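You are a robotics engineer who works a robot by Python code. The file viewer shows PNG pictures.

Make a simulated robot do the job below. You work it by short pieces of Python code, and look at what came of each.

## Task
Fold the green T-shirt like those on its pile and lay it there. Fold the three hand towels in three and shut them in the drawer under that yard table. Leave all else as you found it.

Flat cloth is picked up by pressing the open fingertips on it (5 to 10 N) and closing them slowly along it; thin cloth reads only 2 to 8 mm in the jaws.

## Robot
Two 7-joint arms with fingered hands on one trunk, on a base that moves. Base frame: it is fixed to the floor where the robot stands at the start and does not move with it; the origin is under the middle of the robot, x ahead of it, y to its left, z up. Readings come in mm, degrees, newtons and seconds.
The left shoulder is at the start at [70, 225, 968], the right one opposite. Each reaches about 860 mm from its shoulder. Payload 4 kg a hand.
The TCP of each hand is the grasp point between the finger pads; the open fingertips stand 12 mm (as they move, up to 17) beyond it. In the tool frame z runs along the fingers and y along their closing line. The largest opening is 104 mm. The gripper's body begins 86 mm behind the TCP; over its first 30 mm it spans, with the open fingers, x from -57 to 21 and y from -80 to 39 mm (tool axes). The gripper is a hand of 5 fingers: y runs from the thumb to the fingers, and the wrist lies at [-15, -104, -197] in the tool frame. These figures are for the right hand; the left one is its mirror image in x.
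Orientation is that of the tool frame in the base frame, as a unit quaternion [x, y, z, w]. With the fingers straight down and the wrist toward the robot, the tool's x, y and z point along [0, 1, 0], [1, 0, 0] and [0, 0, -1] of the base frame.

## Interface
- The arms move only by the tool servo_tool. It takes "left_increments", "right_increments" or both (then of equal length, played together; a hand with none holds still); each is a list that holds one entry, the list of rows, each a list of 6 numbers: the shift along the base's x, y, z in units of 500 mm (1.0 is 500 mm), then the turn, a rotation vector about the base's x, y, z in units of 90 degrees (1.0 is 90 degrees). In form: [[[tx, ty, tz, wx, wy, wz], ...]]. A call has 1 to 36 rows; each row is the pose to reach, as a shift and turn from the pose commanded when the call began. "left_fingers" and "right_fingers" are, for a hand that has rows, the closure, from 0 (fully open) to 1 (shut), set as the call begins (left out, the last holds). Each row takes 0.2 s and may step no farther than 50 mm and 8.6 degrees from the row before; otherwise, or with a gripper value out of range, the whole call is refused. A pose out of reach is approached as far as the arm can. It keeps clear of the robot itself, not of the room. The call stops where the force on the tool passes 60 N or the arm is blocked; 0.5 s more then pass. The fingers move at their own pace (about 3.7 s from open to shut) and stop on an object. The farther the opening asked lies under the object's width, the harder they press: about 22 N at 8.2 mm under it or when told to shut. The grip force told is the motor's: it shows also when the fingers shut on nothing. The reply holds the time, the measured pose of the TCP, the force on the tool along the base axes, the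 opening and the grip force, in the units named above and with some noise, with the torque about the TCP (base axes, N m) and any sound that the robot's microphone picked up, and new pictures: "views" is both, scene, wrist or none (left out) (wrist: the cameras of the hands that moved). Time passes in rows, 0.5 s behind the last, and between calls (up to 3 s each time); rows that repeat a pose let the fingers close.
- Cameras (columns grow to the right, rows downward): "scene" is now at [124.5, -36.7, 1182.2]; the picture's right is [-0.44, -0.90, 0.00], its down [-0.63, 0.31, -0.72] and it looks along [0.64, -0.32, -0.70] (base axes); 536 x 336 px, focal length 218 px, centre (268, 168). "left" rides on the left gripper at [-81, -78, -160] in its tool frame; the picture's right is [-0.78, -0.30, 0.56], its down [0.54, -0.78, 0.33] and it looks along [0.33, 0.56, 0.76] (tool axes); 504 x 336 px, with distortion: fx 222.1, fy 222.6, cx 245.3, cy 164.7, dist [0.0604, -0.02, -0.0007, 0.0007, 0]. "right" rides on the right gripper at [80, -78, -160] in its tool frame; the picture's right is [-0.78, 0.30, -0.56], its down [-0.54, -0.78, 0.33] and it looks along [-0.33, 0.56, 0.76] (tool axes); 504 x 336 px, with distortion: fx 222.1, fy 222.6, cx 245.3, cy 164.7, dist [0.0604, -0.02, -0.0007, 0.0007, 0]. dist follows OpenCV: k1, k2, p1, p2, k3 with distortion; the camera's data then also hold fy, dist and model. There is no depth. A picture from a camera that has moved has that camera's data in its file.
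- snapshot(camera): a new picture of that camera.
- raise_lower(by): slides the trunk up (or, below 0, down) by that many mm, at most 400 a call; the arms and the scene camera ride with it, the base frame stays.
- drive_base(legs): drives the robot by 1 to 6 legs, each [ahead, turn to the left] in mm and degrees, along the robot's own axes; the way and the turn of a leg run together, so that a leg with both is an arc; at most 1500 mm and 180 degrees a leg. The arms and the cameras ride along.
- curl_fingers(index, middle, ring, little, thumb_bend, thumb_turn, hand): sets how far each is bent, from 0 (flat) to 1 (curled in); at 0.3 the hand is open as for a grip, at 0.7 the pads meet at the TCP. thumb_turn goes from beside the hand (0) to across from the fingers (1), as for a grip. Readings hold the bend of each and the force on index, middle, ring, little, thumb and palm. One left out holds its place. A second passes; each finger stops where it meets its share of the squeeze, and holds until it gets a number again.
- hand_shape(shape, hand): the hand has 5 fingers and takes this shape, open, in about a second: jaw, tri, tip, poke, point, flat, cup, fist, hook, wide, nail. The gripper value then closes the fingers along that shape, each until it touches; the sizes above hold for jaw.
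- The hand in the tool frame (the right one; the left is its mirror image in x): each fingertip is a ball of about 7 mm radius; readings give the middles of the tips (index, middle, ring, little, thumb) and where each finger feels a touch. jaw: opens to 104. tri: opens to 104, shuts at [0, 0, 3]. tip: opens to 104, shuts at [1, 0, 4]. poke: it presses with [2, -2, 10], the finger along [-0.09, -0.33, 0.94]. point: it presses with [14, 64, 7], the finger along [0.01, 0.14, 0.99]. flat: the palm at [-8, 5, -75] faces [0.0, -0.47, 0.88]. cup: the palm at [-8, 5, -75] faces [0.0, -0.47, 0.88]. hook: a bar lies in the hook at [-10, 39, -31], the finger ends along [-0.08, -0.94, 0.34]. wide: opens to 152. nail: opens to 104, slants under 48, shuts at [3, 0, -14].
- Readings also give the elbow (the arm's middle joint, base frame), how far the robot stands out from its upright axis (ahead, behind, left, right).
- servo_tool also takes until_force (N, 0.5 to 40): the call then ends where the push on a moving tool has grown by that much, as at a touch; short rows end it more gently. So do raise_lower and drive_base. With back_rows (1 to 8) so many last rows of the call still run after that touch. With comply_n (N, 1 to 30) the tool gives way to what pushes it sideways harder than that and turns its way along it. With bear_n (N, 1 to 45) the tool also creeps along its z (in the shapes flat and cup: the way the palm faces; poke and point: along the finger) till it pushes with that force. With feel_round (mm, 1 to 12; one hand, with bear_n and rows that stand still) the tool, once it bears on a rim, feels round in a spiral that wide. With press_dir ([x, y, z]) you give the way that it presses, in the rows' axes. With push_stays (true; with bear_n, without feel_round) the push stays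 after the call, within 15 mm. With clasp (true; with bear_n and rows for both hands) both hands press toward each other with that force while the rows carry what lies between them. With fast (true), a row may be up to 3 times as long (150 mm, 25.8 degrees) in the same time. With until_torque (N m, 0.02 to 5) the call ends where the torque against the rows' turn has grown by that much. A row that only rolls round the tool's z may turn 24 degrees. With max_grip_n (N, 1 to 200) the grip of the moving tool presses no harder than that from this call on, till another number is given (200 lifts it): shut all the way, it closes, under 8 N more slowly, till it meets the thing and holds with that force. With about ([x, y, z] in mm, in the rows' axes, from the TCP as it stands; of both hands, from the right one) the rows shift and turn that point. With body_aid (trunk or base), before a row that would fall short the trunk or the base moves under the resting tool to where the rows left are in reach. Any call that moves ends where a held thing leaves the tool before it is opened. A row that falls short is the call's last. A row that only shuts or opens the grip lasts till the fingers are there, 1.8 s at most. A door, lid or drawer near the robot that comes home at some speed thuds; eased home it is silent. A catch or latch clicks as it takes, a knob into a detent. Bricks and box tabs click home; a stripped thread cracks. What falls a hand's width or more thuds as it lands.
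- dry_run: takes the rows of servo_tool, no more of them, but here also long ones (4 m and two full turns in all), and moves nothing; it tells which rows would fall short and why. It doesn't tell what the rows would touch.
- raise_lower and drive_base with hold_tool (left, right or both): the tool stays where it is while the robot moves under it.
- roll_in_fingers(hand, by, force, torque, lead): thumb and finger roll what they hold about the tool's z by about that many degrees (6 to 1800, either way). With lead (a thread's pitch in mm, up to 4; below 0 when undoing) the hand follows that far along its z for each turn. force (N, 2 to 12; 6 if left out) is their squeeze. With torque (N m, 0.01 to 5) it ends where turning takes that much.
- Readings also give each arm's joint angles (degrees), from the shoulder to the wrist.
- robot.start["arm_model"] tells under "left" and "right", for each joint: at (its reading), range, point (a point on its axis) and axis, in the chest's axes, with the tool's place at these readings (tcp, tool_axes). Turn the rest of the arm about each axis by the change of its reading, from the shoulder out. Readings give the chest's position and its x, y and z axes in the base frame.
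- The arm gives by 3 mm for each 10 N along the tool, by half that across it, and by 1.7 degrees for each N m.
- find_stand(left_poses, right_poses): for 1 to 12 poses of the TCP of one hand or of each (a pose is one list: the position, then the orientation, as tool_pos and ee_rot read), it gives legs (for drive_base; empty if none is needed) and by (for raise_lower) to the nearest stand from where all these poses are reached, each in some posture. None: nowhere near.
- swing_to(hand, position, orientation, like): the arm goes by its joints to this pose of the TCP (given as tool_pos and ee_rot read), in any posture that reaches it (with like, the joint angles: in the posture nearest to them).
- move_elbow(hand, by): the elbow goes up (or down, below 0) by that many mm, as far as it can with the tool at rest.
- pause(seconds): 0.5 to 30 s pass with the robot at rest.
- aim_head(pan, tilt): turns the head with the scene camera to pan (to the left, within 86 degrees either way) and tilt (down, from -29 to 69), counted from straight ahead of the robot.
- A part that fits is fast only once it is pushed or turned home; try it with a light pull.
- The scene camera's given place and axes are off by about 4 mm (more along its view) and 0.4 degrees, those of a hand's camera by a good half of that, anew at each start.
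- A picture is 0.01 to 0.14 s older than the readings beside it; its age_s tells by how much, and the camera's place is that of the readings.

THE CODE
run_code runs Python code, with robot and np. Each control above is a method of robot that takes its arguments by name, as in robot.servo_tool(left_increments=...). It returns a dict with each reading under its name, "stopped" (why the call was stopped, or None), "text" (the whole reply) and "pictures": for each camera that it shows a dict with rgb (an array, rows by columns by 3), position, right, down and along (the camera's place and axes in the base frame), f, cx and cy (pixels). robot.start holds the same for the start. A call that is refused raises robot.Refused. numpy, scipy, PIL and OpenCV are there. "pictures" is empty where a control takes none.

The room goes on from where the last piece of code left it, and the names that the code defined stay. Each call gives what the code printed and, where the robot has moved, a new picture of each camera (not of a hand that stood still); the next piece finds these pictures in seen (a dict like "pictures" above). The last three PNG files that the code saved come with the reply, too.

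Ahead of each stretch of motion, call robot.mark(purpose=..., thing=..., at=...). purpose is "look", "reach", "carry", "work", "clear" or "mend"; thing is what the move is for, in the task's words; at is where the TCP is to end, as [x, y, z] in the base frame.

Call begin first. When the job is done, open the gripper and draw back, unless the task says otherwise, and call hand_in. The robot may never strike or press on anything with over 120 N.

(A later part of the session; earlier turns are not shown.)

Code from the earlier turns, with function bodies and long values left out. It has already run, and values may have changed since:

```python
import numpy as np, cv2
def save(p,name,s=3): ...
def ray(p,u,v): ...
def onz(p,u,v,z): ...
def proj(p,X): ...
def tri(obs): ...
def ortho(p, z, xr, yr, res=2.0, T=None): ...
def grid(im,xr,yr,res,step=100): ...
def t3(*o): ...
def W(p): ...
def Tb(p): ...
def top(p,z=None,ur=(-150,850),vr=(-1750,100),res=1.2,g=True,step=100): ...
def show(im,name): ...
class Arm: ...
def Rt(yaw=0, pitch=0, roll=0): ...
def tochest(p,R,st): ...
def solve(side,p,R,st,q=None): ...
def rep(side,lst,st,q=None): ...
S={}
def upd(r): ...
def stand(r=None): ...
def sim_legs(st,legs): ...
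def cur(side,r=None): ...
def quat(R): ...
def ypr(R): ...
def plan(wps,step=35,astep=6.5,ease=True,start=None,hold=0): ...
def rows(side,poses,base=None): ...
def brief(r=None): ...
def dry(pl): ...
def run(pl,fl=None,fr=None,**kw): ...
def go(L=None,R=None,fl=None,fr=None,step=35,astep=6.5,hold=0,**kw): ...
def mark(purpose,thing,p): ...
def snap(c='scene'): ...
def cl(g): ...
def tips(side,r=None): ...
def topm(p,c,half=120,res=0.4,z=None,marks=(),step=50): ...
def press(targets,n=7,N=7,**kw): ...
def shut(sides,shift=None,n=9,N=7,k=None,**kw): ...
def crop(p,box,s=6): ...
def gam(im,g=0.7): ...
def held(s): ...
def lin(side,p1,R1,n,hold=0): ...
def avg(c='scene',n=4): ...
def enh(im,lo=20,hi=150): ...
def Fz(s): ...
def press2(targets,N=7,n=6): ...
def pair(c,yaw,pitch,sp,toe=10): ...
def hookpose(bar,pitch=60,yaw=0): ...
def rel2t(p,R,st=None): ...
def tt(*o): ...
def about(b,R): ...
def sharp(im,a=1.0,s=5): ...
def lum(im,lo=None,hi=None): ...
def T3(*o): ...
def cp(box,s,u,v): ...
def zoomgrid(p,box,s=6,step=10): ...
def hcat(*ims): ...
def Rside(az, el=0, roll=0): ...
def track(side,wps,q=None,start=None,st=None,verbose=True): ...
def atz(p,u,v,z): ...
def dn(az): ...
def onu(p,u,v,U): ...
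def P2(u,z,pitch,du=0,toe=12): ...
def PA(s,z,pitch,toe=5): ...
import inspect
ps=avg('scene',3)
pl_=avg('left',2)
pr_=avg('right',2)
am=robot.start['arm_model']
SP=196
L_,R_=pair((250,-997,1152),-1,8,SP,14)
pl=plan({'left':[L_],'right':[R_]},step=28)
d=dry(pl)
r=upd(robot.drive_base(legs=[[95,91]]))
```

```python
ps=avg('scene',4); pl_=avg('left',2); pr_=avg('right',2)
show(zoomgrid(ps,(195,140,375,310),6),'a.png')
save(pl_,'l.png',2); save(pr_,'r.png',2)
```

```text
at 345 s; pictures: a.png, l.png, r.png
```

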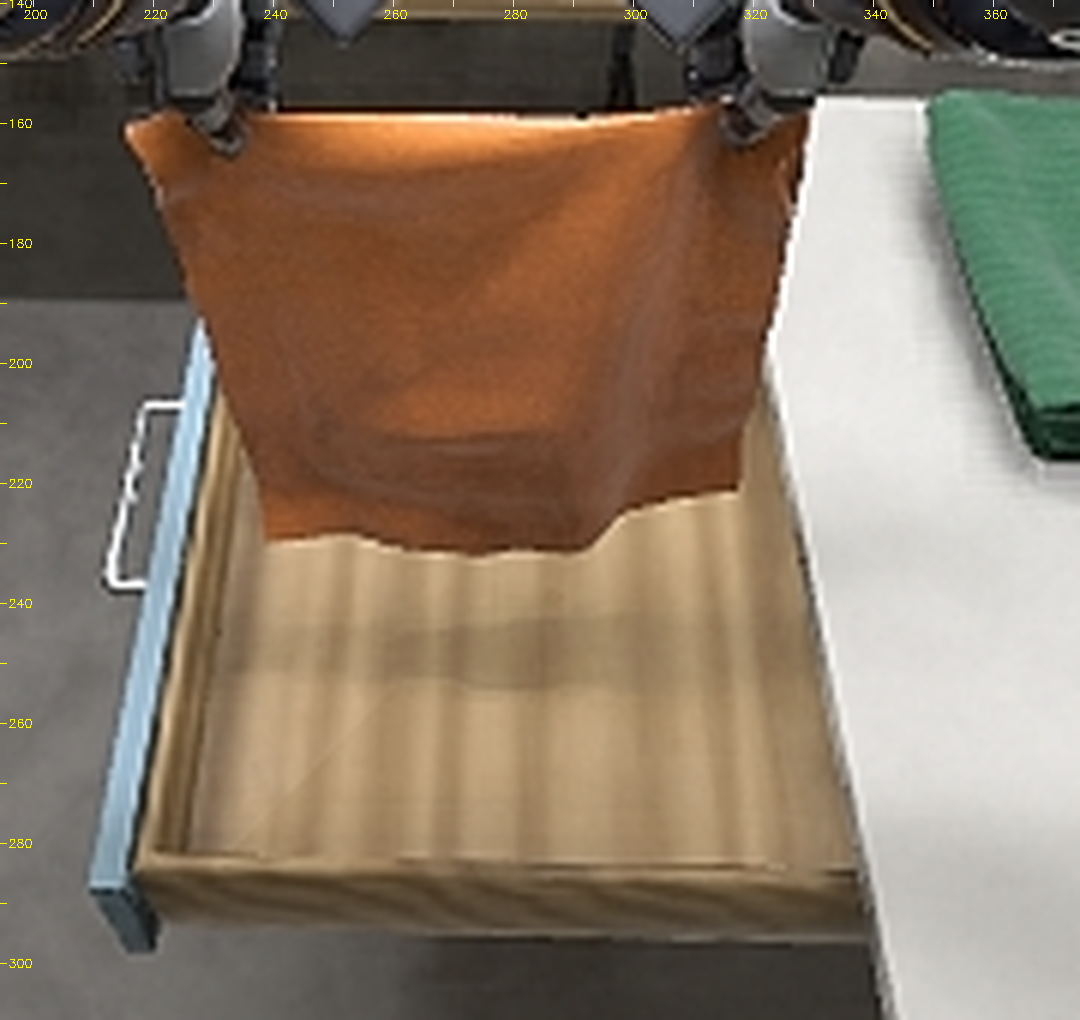

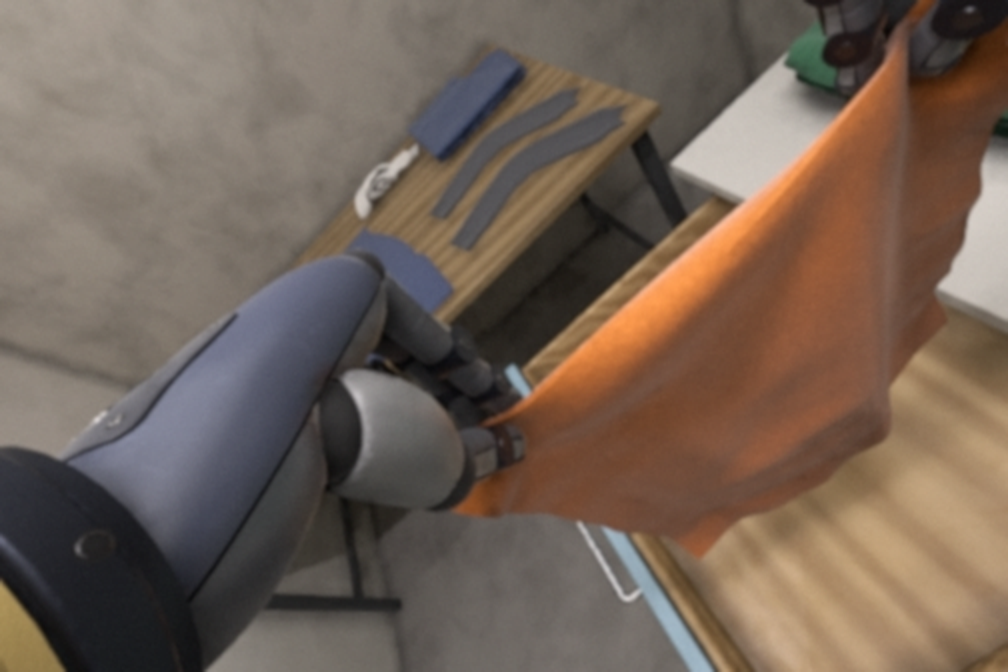

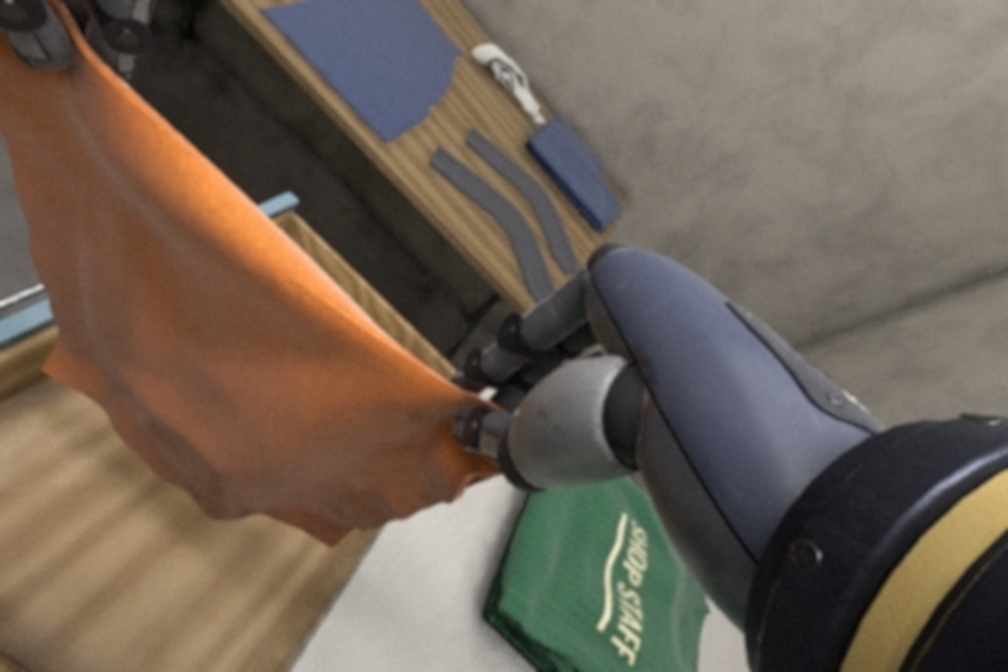

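```python
for nm,u,v,z in [('table edge',330,240,801),('table edge',338,280,801),('table edge',323.5,200,801),('front top outer near',209.5,287,769),('front top inner near',216,287,769),('box inner corner top',220.5,281,762),('box wall top inner',227,220,762),('floor/front wall',226.5,280,672),('floor/front wall',232,230,672),('near wall top inner',280,282.5,762),('near wall top outer',280,286,762)]:
    print(nm,np.round(onz(ps,u,v,z)))
print(T3((ps,238.7,230),(pl_,349,279),(pr_,21.5,185)))
print(T3((ps,317.5,221),(pl_,474,160),(pr_,166,273.5)))
print(T3((ps,292,231),(pl_,443,215),(pr_,106,258)))
print(robot.start['arm_model'].keys())
```

```text
table edge [ 522. -366.  801.]
table edge [ 496. -490.  801.]
table edge [ 563. -204.  801.]
front top outer near [ 115. -424.  769.]
front top inner near [ 134. -428.  769.]
box inner corner top [ 148. -411.  762.]
box wall top inner [ 182. -195.  762.]
floor/front wall [ 156. -380.  672.]
floor/front wall [ 191. -189.  672.]
near wall top inner [ 329. -452.  762.]
near wall top outer [ 327. -461.  762.]
(array([-310.2, -418.2,  839.5]), [[-0.6, 0.0], [0.8, -1.1], [-0.6, 0.0]])
(array([ -48.9, -394.4,  864. ]), [[-0.1, -0.0], [-1.0, -0.5], [-0.4, 0.9]])
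(array([-138. , -428.1,  858.3]), [[-1.2, -0.3], [0.7, 0.2], [1.7, 1.6]])
dict_keys(['left', 'right'])
at 345 s; pictures: none, as the robot has not moved
```

```python
for nm,u,v,z in [('table edge',330,240,801),('table edge',338,280,801),('table edge',323.5,200,801),('front top outer near',209.5,287,769),('front top inner near',216,287,769),('box inner corner top',220.5,281,762),('box wall top inner',227,220,762),('floor/front wall',226.5,280,672),('floor/front wall',232,230,672),('near wall top inner',280,282.5,762),('near wall top outer',280,286,762)]:
    print(nm,np.round(Tb(onz(ps,u,v,z))))
```

```text
table edge [  -1. -428.  801.]
table edge [  -0. -555.  801.]
table edge [   4. -261.  801.]
front top outer near [-387. -572.  769.]
front top inner near [-367. -571.  769.]
box inner corner top [-358. -552.  762.]
box wall top inner [-370. -334.  762.]
floor/front wall [-356. -520.  672.]
floor/front wall [-363. -326.  672.]
near wall top inner [-171. -553.  762.]
near wall top outer [-171. -563.  762.]
at 345 s; pictures: none, as the robot has not moved
```

```python
UC=-191
mark('carry','orange hand towel',(UC,-505,835))
w=[pair((UC,-352,1040),90,8,SP,14),pair((UC,-360,982),90,8,SP,14),pair((UC,-432,905),90,6,SP,14),pair((UC,-505,838),90,4,SP,14)]
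pl=plan({'left':[a for a,b in w],'right':[b for a,b in w]},step=20)
d=dry(pl); print(d['text'][:60])
assert 'every row' in d['text']
run(pl); brief()
ps=avg('scene',3); pl_=avg('left',2); pr_=avg('right',2)
show(zoomgrid(ps,(195,170,375,336),6),'a.png')
save(pl_,'l.png',2); save(pr_,'r.png',2)
```

```text
22 rows: every row is in reach
left fingertips at the last pose, as now bent (base frame): [[232.0, -378.0, 833.0], [216.0, -369.0, 833.0], [199.0, -367.0, 838.0], [186.0, -359.0, 850.0], [219.0, -389.0, 833.0]]
right fingertips at the last pose, as now bent (base frame): [[407.0, -414.0, 833.0], [427.0, -414.0, 834.0], [444.0, -420.0, 837.0], [458.0, -419.0, 850.0], [415.0, -429.0, 834.0]]
every row is in reach
left fingertips at the last pose, as n
l [-289. -505.  838.] [76.   4.1 -0.1] F [0.3 2.4 2.3] gap 0.0 grip 22.0 ff [0.0, 0.1, 0.0, 0.1, 0.0, 0.0] q [ 26  39 -71 120   0 -69  64]
r [ -94. -505.  838.] [ 1.04e+02  3.90e+00 -1.00e-01] F [-2.4  0.9  1.3] gap 0.0 grip 21.8 ff [0.0, 0.1, 0.1, 0.0, 0.0, 0.1] q [  64   43 -116  122    3  -66   98]
t 349.5 stand [-202.9 -914.    91.1 1280.2] []
at 350 s; pictures: scene, right, left, a.png, l.png, r.png
```

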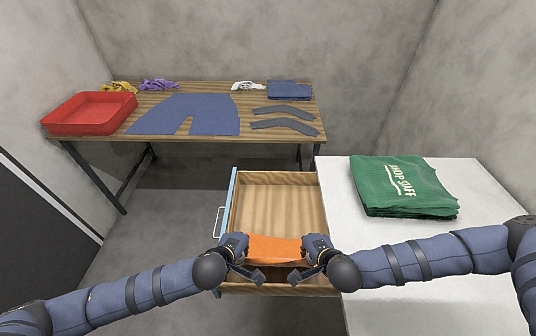

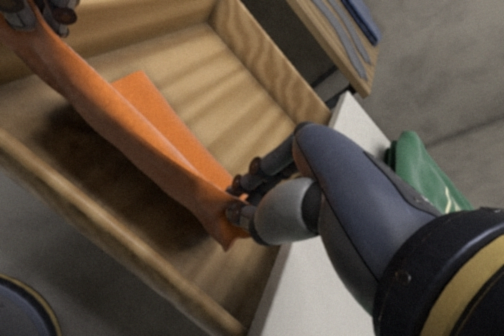

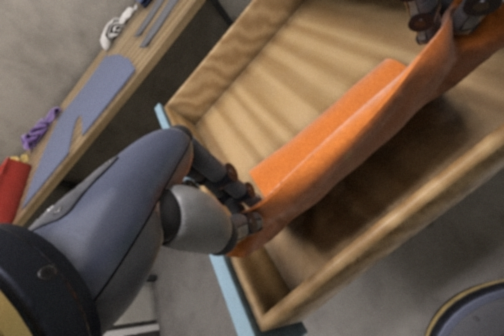

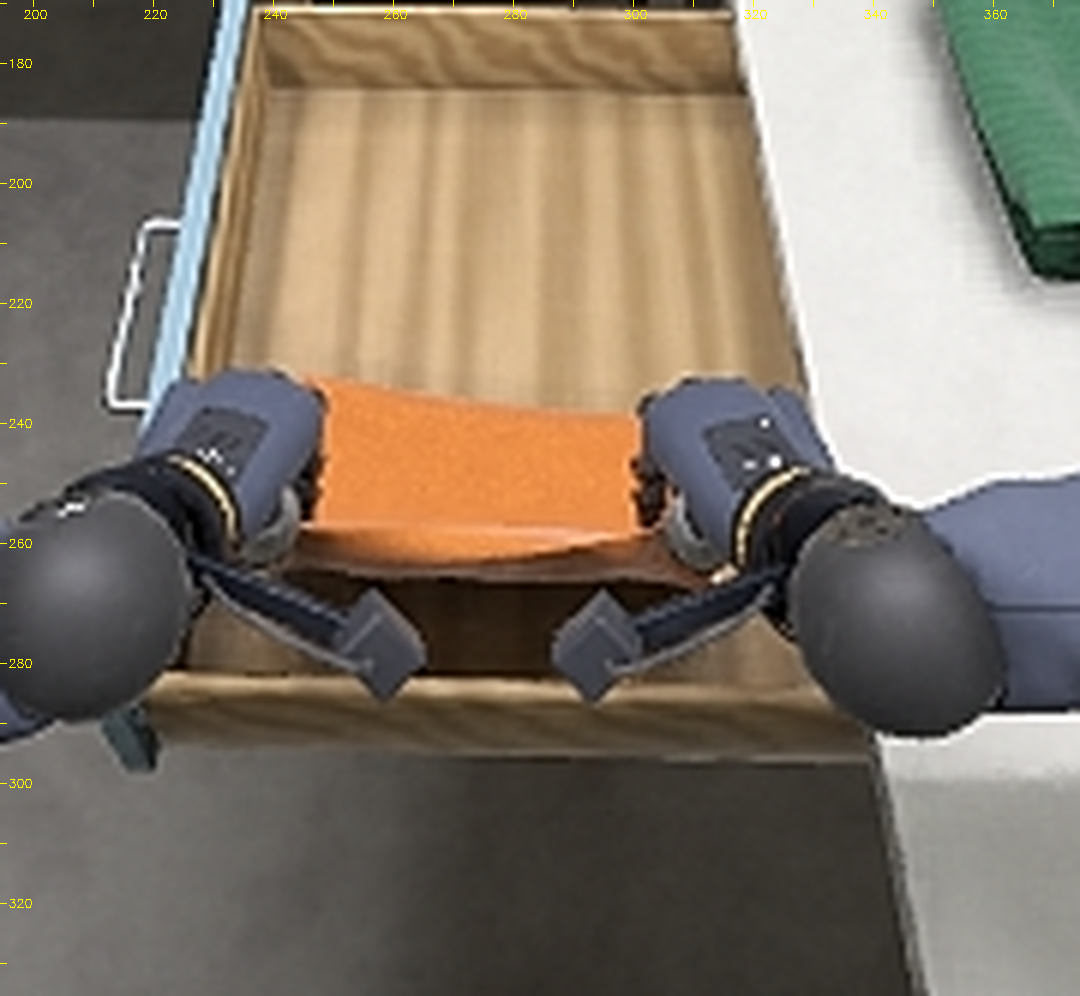

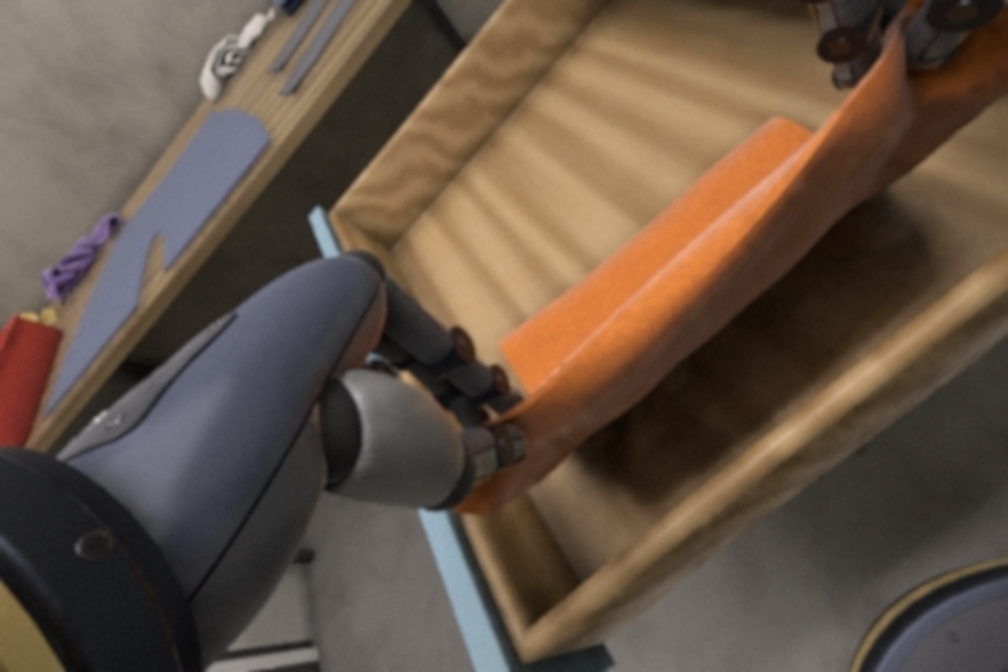

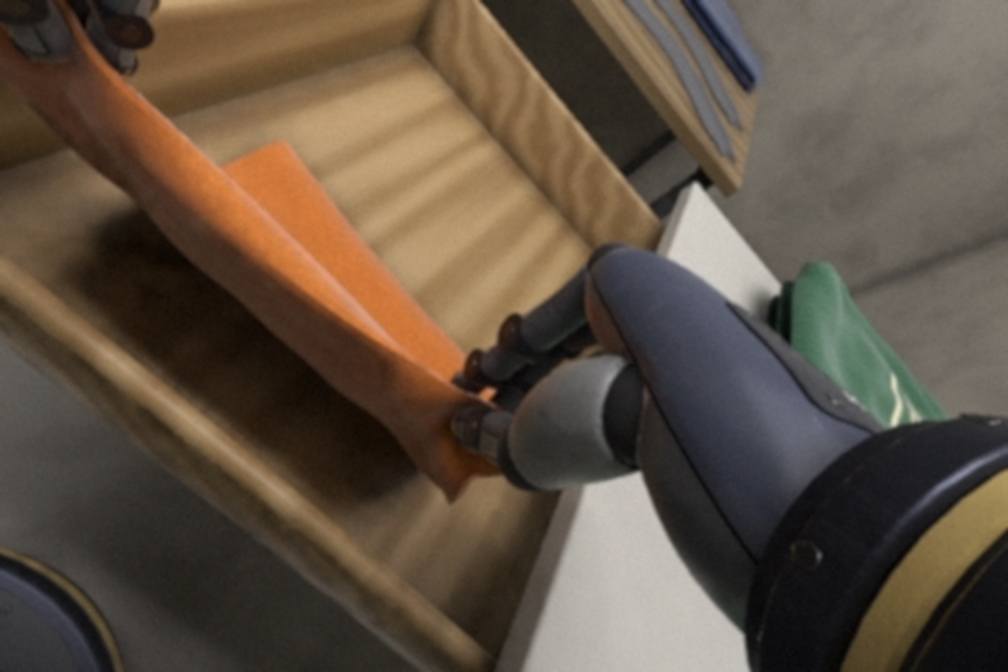

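```python
print('left corner',T3((pl_,250,172.5),(pr_,141,70.5)))
print('floor corner',T3((pl_,196,125),(pr_,207,23),(ps,239.5,184)))
for z in (675,):
    print('right corner',Tb(onz(pl_,389,58.5,z)).round())
    for u,v in [(248,232.5),(275,237),(300,239)]: print(Tb(onz(ps,u,v,z)).round())
```

```text
left corner (array([-308.5, -346.3,  686. ]), [[-0.1, -0.1], [-0.2, 0.2]])
floor corner (array([-358.8,  -71.4,  669.2]), [[-0.0, 0.2], [-0.2, -0.2], [0.2, -0.1]])
right corner [ -28. -372.  675.]
[-295. -338.  675.]
[-184. -356.  675.]
[ -84. -363.  675.]
at 350 s; pictures: none, as the robot has not moved
```

```python
mark('work','orange hand towel',(-182,-374,704))
w=[pair((-190,-497,815),90,1,SP,14),pair((-188,-483,791),90,-4,SP,14),pair((-185,-440,749),90,-14,SP,14),pair((-183,-398,715),90,-23,SP,14),pair((-182,-374,704),90,-27,SP,14)]
pl=plan({'left':[a for a,b in w],'right':[b for a,b in w]},step=16,astep=4)
d=dry(pl); print(d['text'][:60])
assert 'every row' in d['text']
run(pl); brief()
ps=avg('scene',3); pl_=avg('left',2); pr_=avg('right',2)
show(zoomgrid(ps,(195,170,375,336),6),'a.png')
save(pl_,'l.png',2); save(pr_,'r.png',2)
```

```text
14 rows: every row is in reach
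left fingertips at the last pose, as now bent (base frame): [[268.0, -255.0, 698.0], [251.0, -246.0, 697.0], [236.0, -241.0, 704.0], [226.0, -228.0, 713.0], [256.0, -265.0, 706.0]]
right fingertips at the last pose, as now bent (base frame): [[444.0, -291.0, 697.0], [464.0, -291.0, 698.0], [481.0, -295.0, 703.0], [495.0, -288.0, 714.0], [453.0, -304.0, 705.0]]
every row is in reach
left fingertips at the last pose, as n
l [-279. -374.  704.] [ 75.8 -27.2   0. ] F [ 1.7 -0.3  2.3] gap 0.0 grip 22.0 ff [0.0, 0.0, 0.1, 0.1, 0.0, 0.0] q [ 46   7 -69  45  44 -59  25]
r [ -84. -374.  704.] [104.  -27.    0.3] F [-1.9  0.4  0.9] gap 0.0 grip 21.9 ff [0.0, 0.1, 0.1, 0.0, 0.0, 0.0] q [  64   15 -117   53   80  -40   38]
t 353.1 stand [-202.9 -914.    91.1 1280.4] []
at 353 s; pictures: scene, right, left, a.png, l.png, r.png
```

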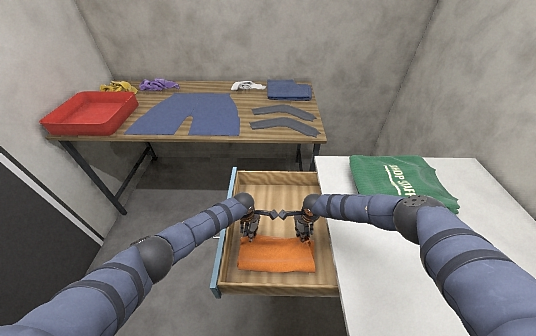

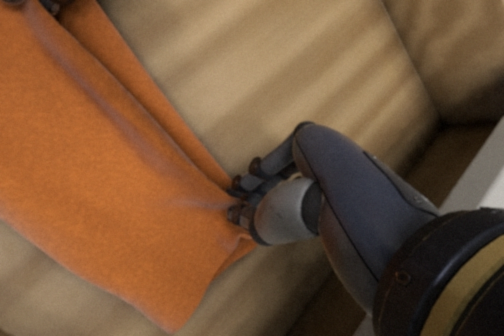

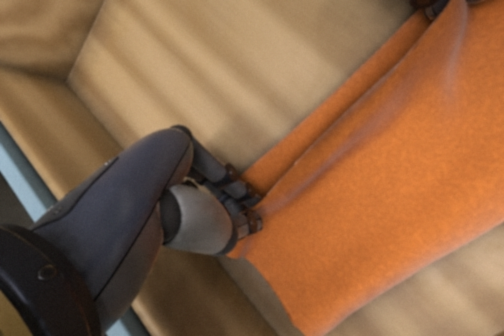

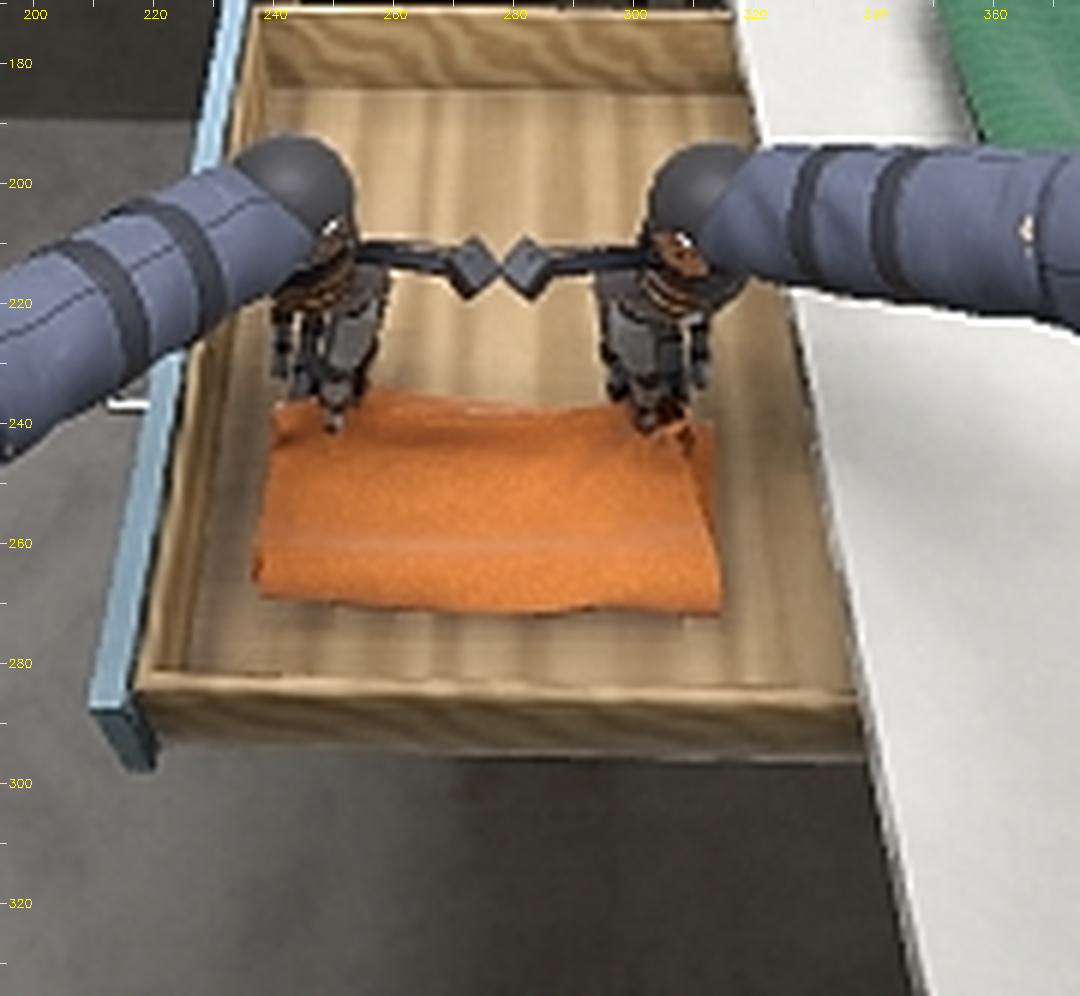

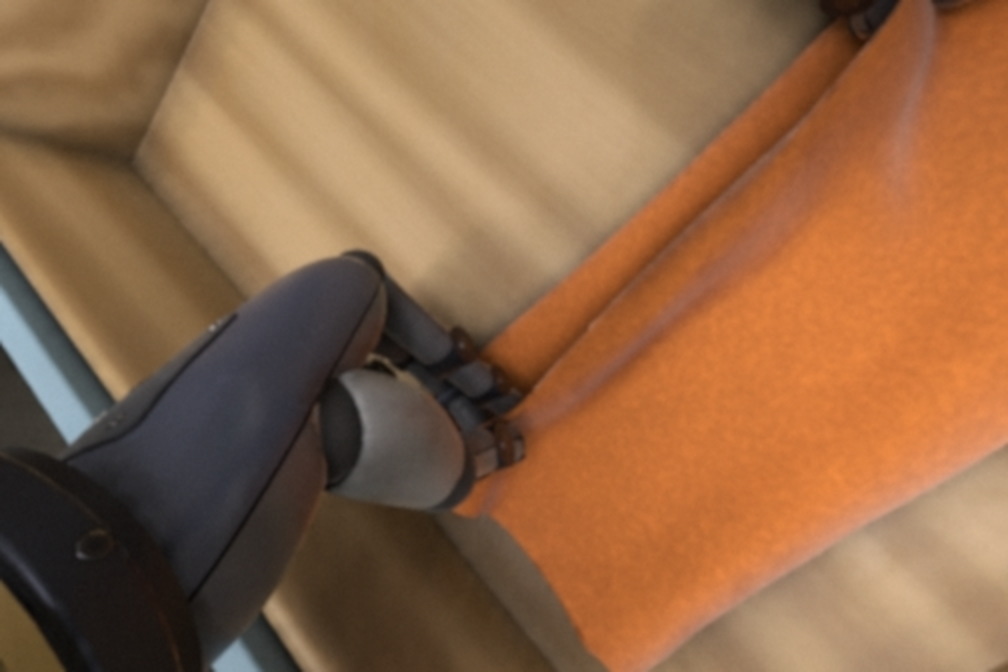

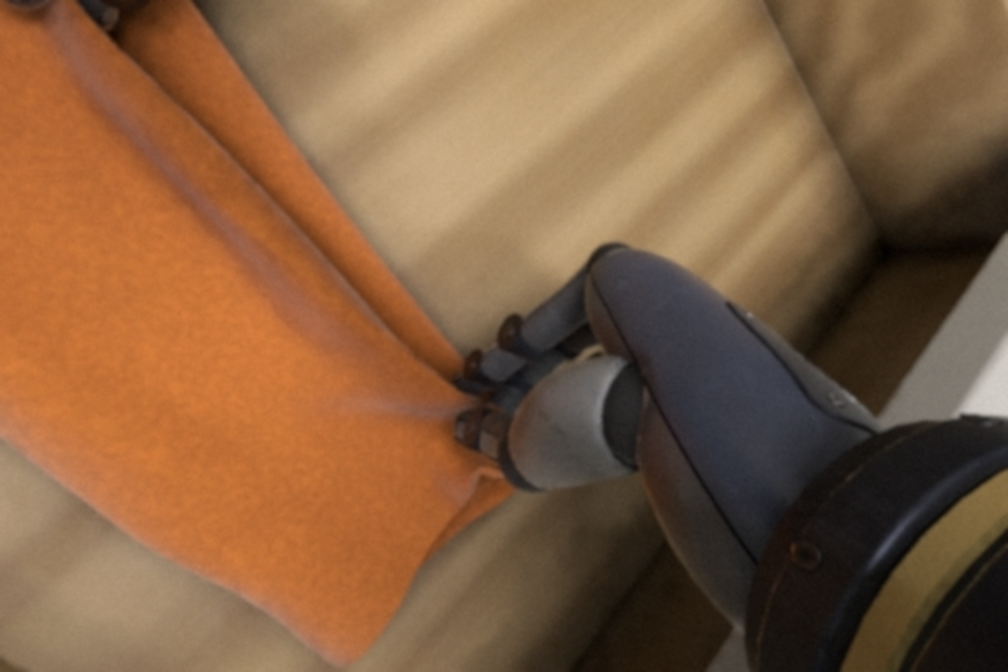

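```python
for u,v in [(237.5,268),(275,271.5),(314.5,271.5)]: print('fold2',Tb(onz(ps,u,v,682)).round())
for u,v in [(300,267),(380,180)]: print('bottom edge',Tb(onz(pl_,u*0.5+0,v*0.5,678)).round() if False else '')
for u,v in [(520,315),(670,185),(820,35)]: print('bottom edge L',Tb(onz(pl_,u/2,v/2,678)).round())
for u,v in [(540,380),(680,232),(840,75)]: print('crest L',Tb(onz(pl_,u/2,v/2,705)).round(),Tb(onz(pl_,u/2,v/2,695)).round())
for u,v in [(200,15),(330,200),(450,340)]: print('bottom edge R',Tb(onz(pr_,u/2,v/2,678)).round())
for u,v in [(130,55),(290,225),(440,372)]: print('crest R',Tb(onz(pr_,u/2,v/2,705)).round(),Tb(onz(pr_,u/2,v/2,695)).round())
print(T3((ps,314.5,271.5),(pr_,171,333)))
print(tips('left').round(),tips('right').round())
```

```text
fold2 [-320. -482.  682.]
fold2 [-185. -492.  682.]
fold2 [ -43. -489.  682.]
bottom edge 
bottom edge 
bottom edge L [-247. -347.  678.]
bottom edge L [-164. -358.  678.]
bottom edge L [ -97. -361.  678.]
crest L [-255. -377.  705.] [-258. -376.  695.]
crest L [-179. -376.  705.] [-178. -375.  695.]
crest L [-117. -378.  705.] [-112. -377.  695.]
bottom edge R [-265. -346.  678.]
bottom edge R [-190. -356.  678.]
bottom edge R [-110. -359.  678.]
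crest R [-252. -376.  705.] [-257. -376.  695.]
crest R [-188. -378.  705.] [-190. -377.  695.]
crest R [-111. -375.  705.] [-108. -375.  695.]
(array([ -43.2, -489.5,  683.2]), [[0.1, -0.1], [-0.6, -0.2]])
[[-272. -374.  700.]
 [-290. -369.  698.]
 [-307. -367.  705.]
 [-319. -356.  715.]
 [-283. -386.  705.]] [[ -94. -372.  697.]
 [ -75. -368.  698.]
 [ -57. -368.  703.]
 [ -45. -359.  715.]
 [ -83. -382.  706.]]
at 353 s; pictures: none, as the robot has not moved
```

```python
RL=Rt(75,-27); RR=Rt(106,-27)
mark('work','orange hand towel',(-182,-360,705))
go(L=[((-280,-357,705),RL)],R=[((-82,-364,705),RR)],step=9)
mark('clear','orange hand towel',(-190,-400,900))
pL,_=cur('left'); pR,_=cur('right')
n=9
pl={'left':[(np.array([-280,-357,705])+np.array([-1,2,13])*(i+1)/n,RL) for i in range(n)],'right':[(np.array([-82,-364,705])+np.array([1,2,13])*(i+1)/n,RR) for i in range(n)]}
run(pl,fl=cl(56),fr=cl(56)); brief()
ps=avg('scene',2); pl_=avg('left',2); pr_=avg('right',2)
show(zoomgrid(ps,(215,190,335,290),8),'a.png')
save(pl_,'l.png',2); save(pr_,'r.png',2)
```

```text
l [-283. -355.  718.] [ 74.9 -26.8   0.4] F [ 1.1 -0.3  0.1] gap 55.5 grip 0.1 ff [0.0, 0.0, 0.1, 0.0, 0.1, 0.1] q [ 48   6 -68  42  45 -60  21]
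r [ -80. -363.  717.] [106.2 -26.8   0.2] F [-0.9  0.7 -1.1] gap 55.8 grip 0.0 ff [0.0, 0.0, 0.0, 0.0, 0.0, 0.1] q [  66   15 -117   52   83  -41   33]
t 356.5 stand [-202.9 -914.    91.1 1280.4] []
at 357 s; pictures: scene, right, left, a.png, l.png, r.png
```

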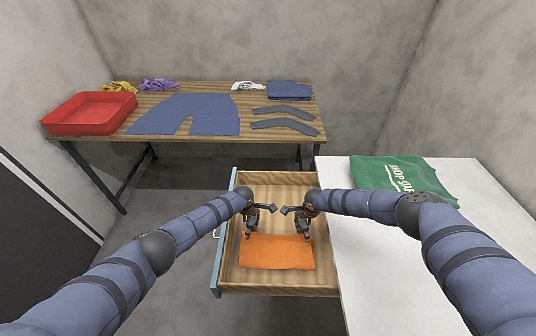

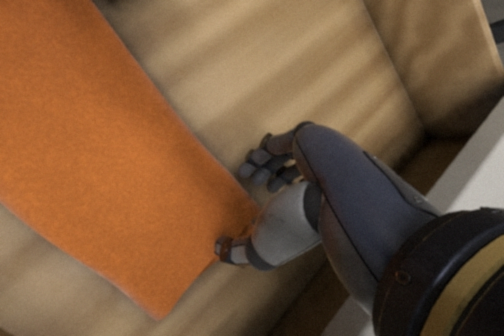

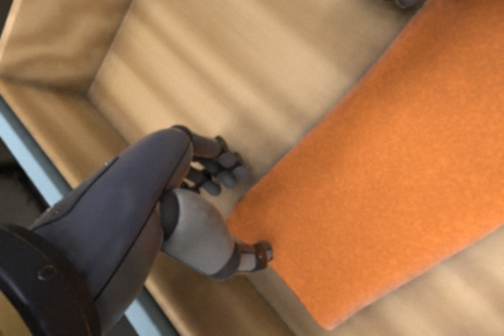

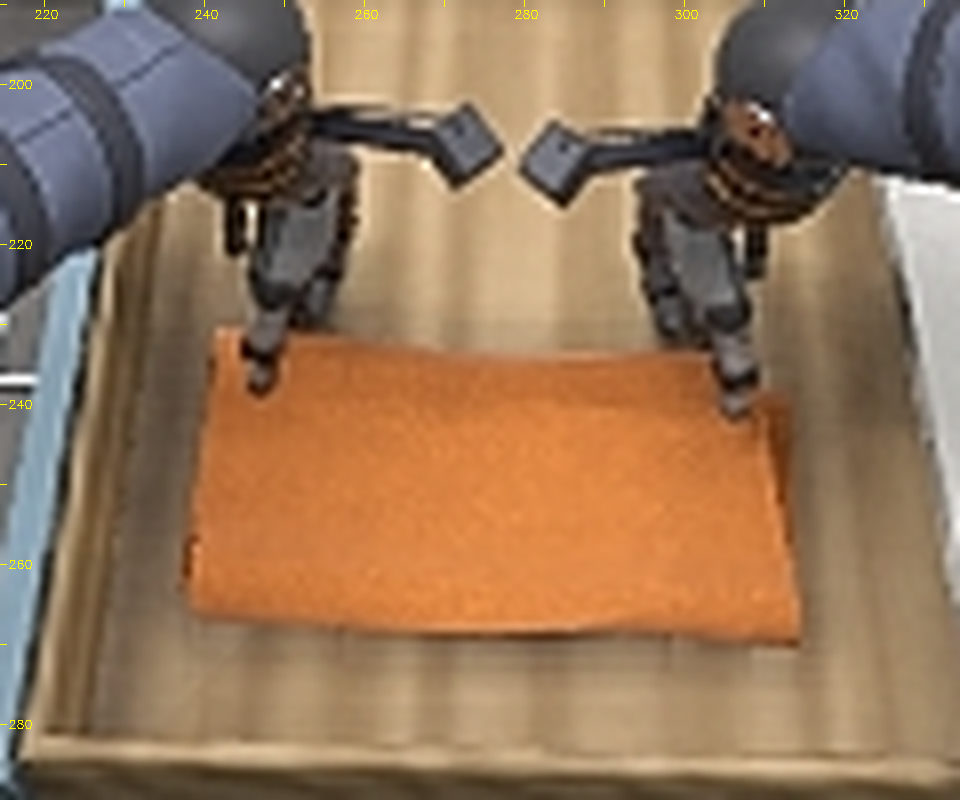

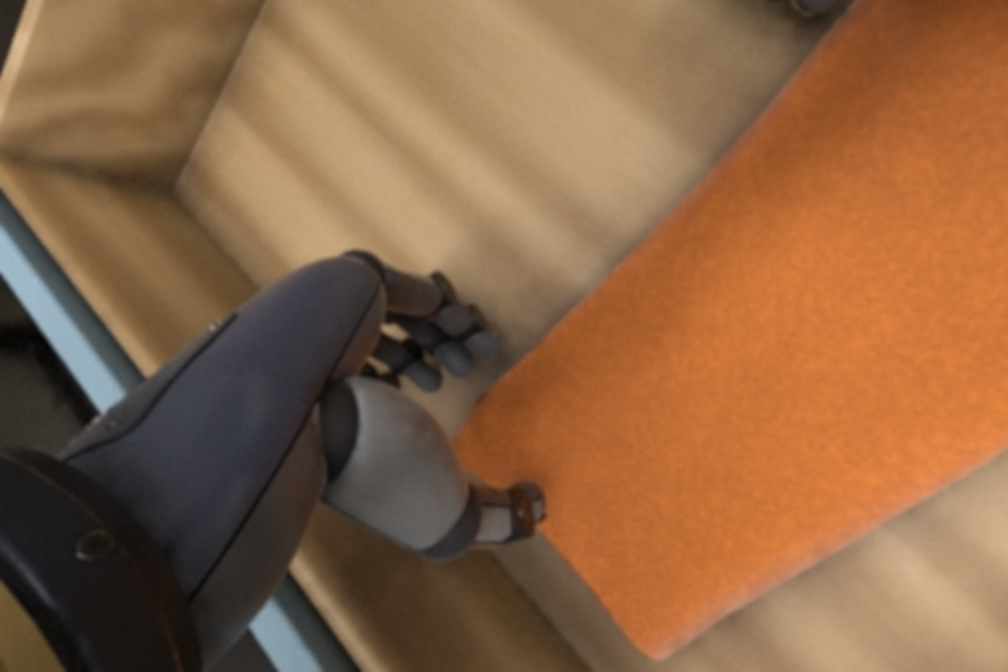

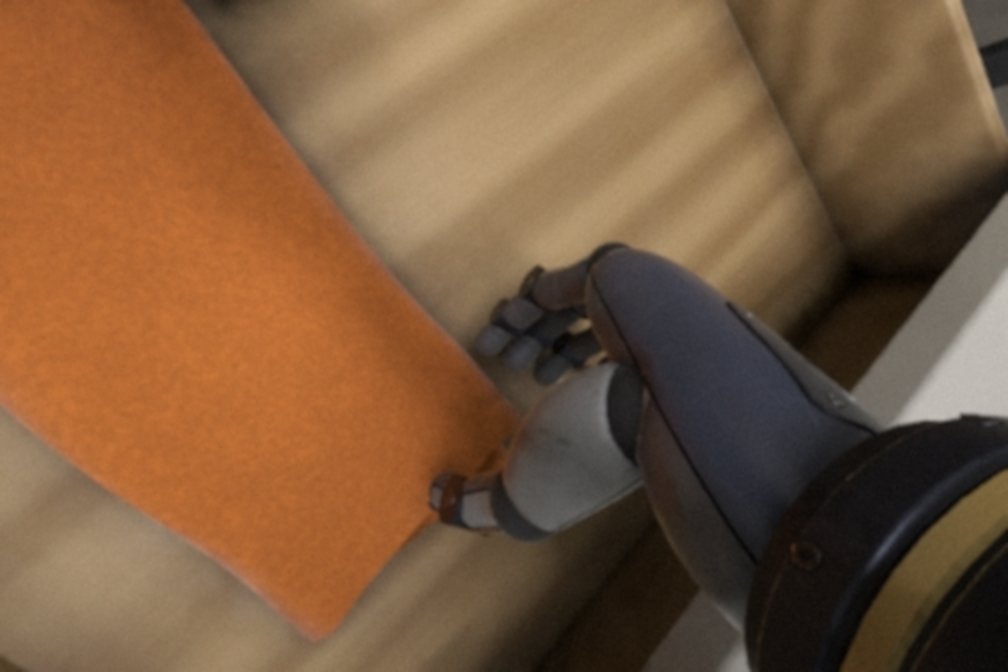

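```python
keep=(ps,pl_,pr_)
print(T3((ps,238.3,266.3),(pl_,327.5,329.5)),T3((ps,314.3,269.8),(pr_,158,319.5)))
st=stand()
Lp=rel2t((440,215,1030-st[3]),Rt(-25,8)); Rp=rel2t((470,-230,1030-st[3]),Rt(0,4))
print(Lp[0],Rp[0])
mark('clear','orange hand towel',Rp[0])
pl=plan({'left':[((-283,-355,775),Rt(74,-24)),((-300,-385,890),Rt(72,-10)),Lp],'right':[((-84,-363,775),Rt(106,-24)),((-85,-385,890),Rt(102,-10)),Rp]},step=36)
d=dry(pl); print(d['text'][:60])
assert 'every row' in d['text']
run(pl,fl=cl(40),fr=cl(46)); brief()
ps=avg('scene',4)
show(zoomgrid(ps,(215,200,335,290),8),'a.png')
for u,v in [(238.3,266.3),(314.3,269.8),(241.5,230.5),(313.5,239)]: print(Tb(onz(ps,u,v,685)).round())
```

```text
(array([-320.8, -476. ,  686.9]), [[-0.9, -0.6], [4.2, -1.2]]) (array([ -42.8, -482.5,  679.7]), [[0.1, -0.0], [-0.3, -0.1]])
[-426.35294126 -478.22280774 1030.        ] [  17.98912736 -439.68547451 1030.        ]
13 rows: every row is in reach
left fingertips at the last pose, as now bent (base frame): [[122.0, -300.0, 1030.0], [109.0, -290.0, 1031.0], [95.0, -279.0, 1034.0], [83.0, -271.0, 1047.0], [76.0, -353.0, 1022.0]]
right fingertips at the last pose, as now bent (base frame): [[540.0, -345.0, 1029.0], [556.0, -349.0, 1029.0], [573.0, -352.0, 1033.0], [588.0, -354.0, 1045.0], [532.0, -416.0, 1025.0]]
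every row is in reach
left fingertips at the last pose, as n
l [-426. -478. 1030.] [66.1  7.8  0. ] F [0.3 1.8 1.1] gap 40.8 grip 0.1 ff [0.0, 0.0, 0.1, 0.0, 0.0, 0.0] q [ 41  74 -52 137  46 -56  42]
r [  18. -440. 1030.] [91.   3.8  0. ] F [-0.3  0.4 -0.1] gap 45.9 grip 0.0 ff [0.0, 0.0, 0.0, 0.0, 0.0, 0.0] q [ 102   65 -117  134   40  -65   84]
t 359.6 stand [-202.9 -914.    91.1 1280.1] []
[-317. -477.  685.]
[ -44. -485.  685.]
[-321. -335.  685.]
[ -32. -367.  685.]
at 360 s; pictures: scene, right, left, a.png
```

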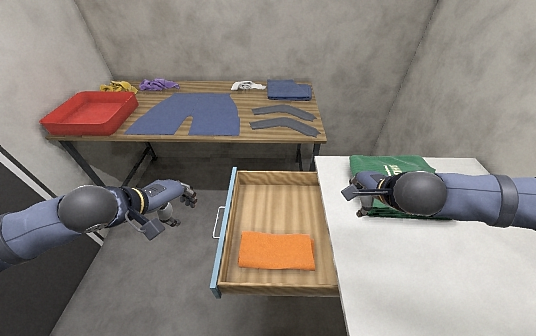

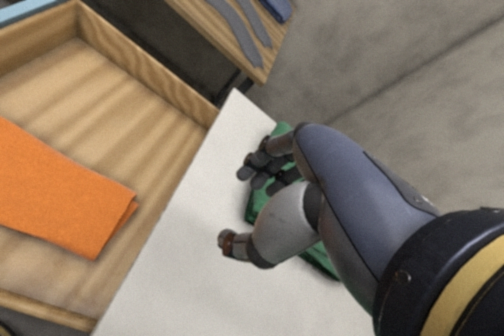

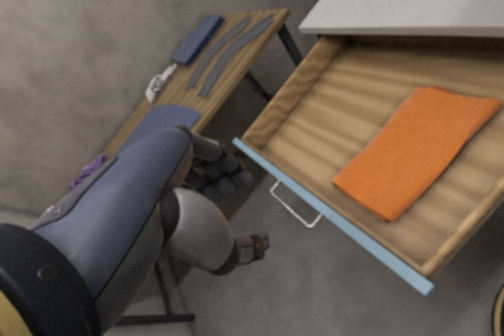

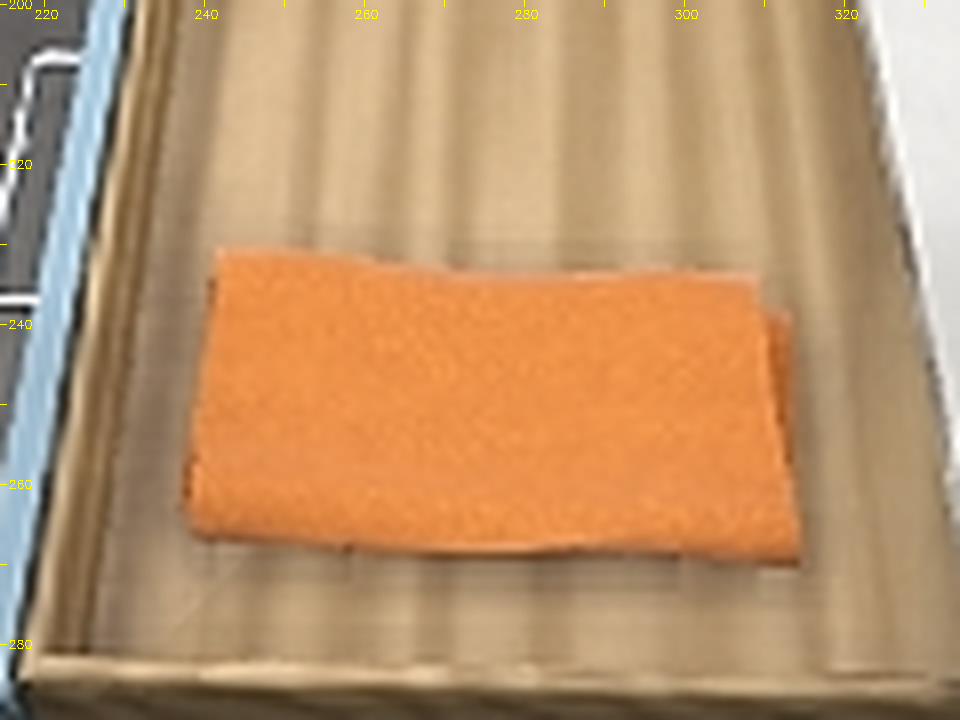

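```python
pl_=avg('left',3); pr_=avg('right',3)
show(zoomgrid(pl_,(320,75,504,235),6),'l.png'); show(zoomgrid(pr_,(0,110,160,275),6),'r.png')
```

```text
at 360 s; pictures: l.png, r.png
```

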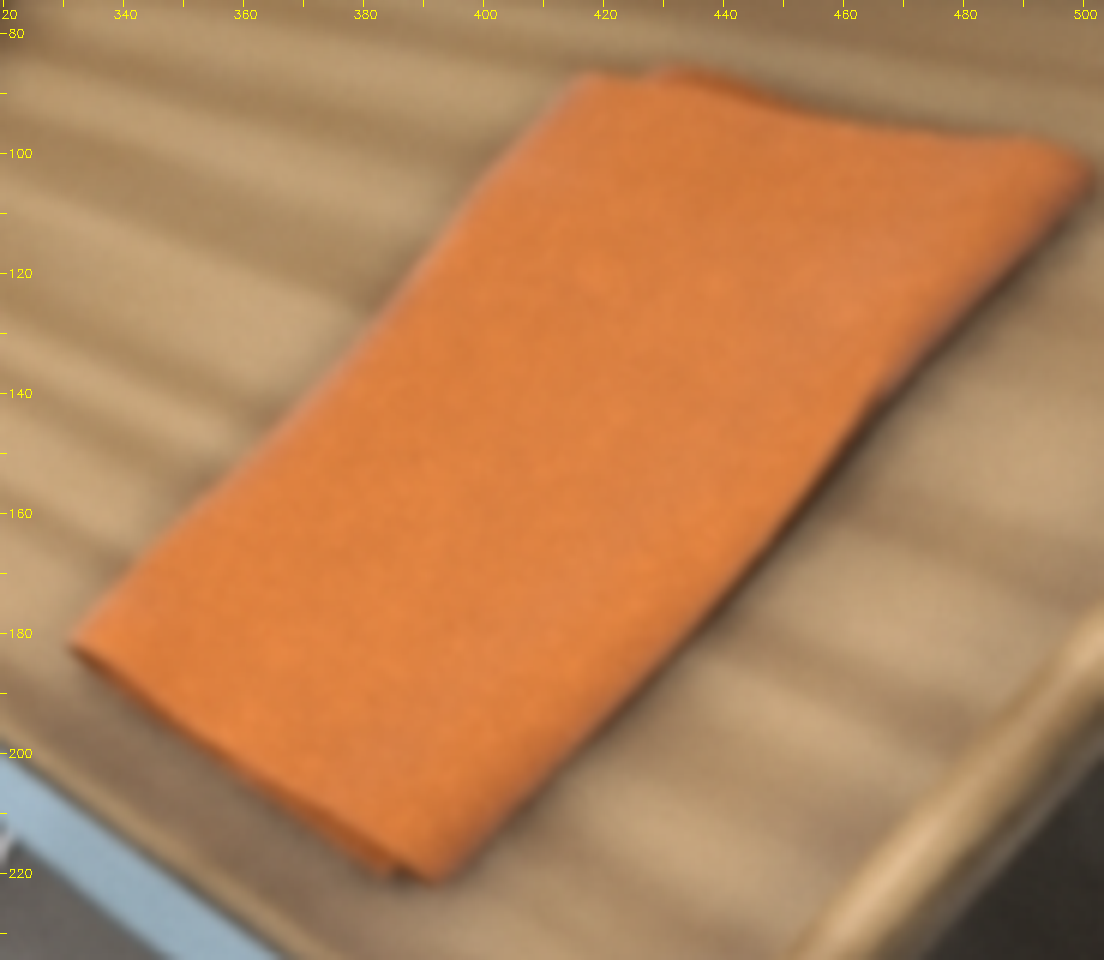

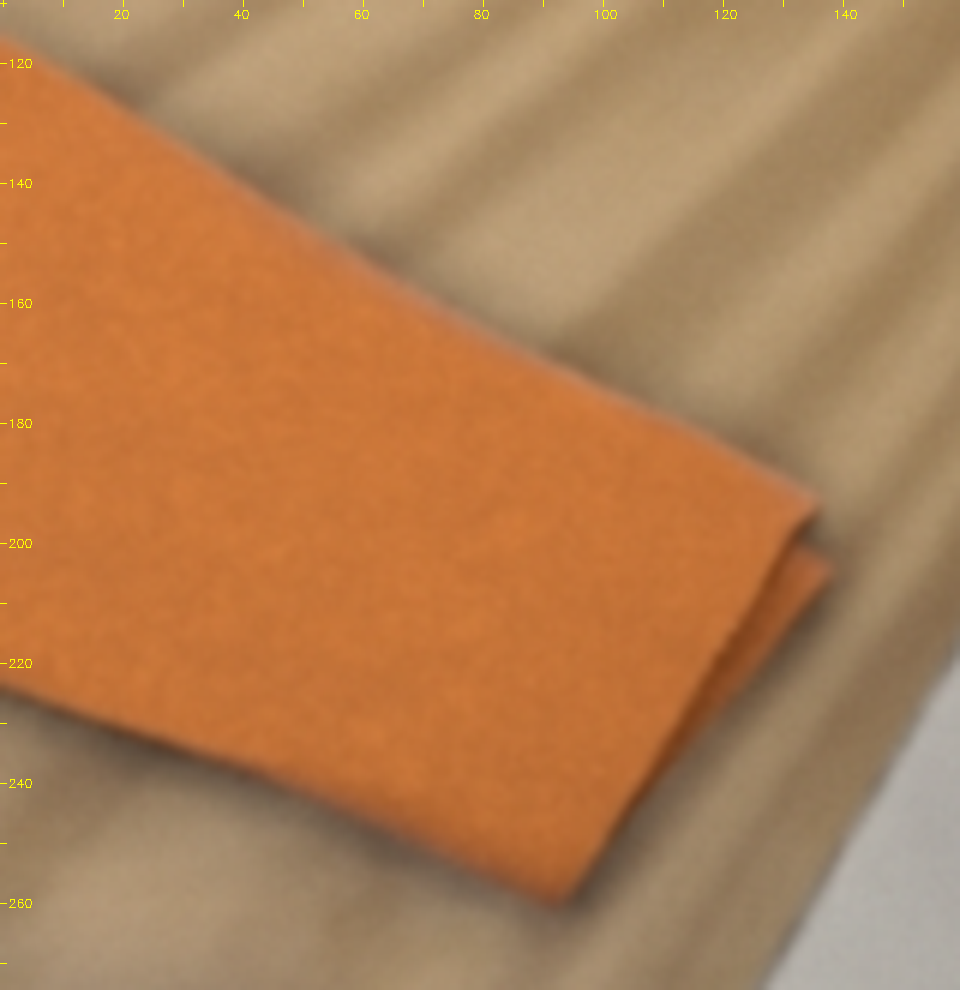

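```python
print(T3((ps,241.5,230.7),(pl_,331,181)), T3((ps,309.5,233.8),(pl_,416,87),(pr_,136,193)), T3((ps,313.4,238.8),(pl_,431,85.5),(pr_,138,204)))
mark('reach','blue hand towel',(210,-1215,1030))
r=upd(robot.drive_base(legs=[[-95,-92]])); brief()
ps=avg('scene',4); pr_=avg('right',3)
show(zoomgrid(ps,(300,140,460,250),7),'a.png'); save(pr_,'r.png',2)
```

```text
(array([-319.1, -341.4,  696.6]), [[0.0, -0.2], [0.3, 0.2]]) (array([ -49.5, -349.8,  694.9]), [[-0.7, -0.1], [0.0, -0.3], [0.7, 0.7]]) (array([ -33.9, -366.2,  685.5]), [[-0.5, -0.0], [-1.1, -0.4], [0.1, 1.4]])
l [ 183. -771. 1030.] [-26.6   7.7  -0. ] F [1.1 1.2 1.3] gap 40.8 grip 0.1 ff [0.1, 0.0, 0.0, 0.0, 0.1, 0.1] q [ 41  74 -52 137  46 -56  42]
r [  200. -1217.  1030.] [-1.8  3.7 -0.1] F [1.1 0.3 0.3] gap 45.9 grip 0.0 ff [0.0, 0.0, 0.0, 0.1, 0.0, 0.0] q [ 102   64 -117  134   40  -65   84]
t 364.2 stand [-258.1 -973.1   -1.7 1280.2] []
at 364 s; pictures: scene, right, left, a.png, r.png
```

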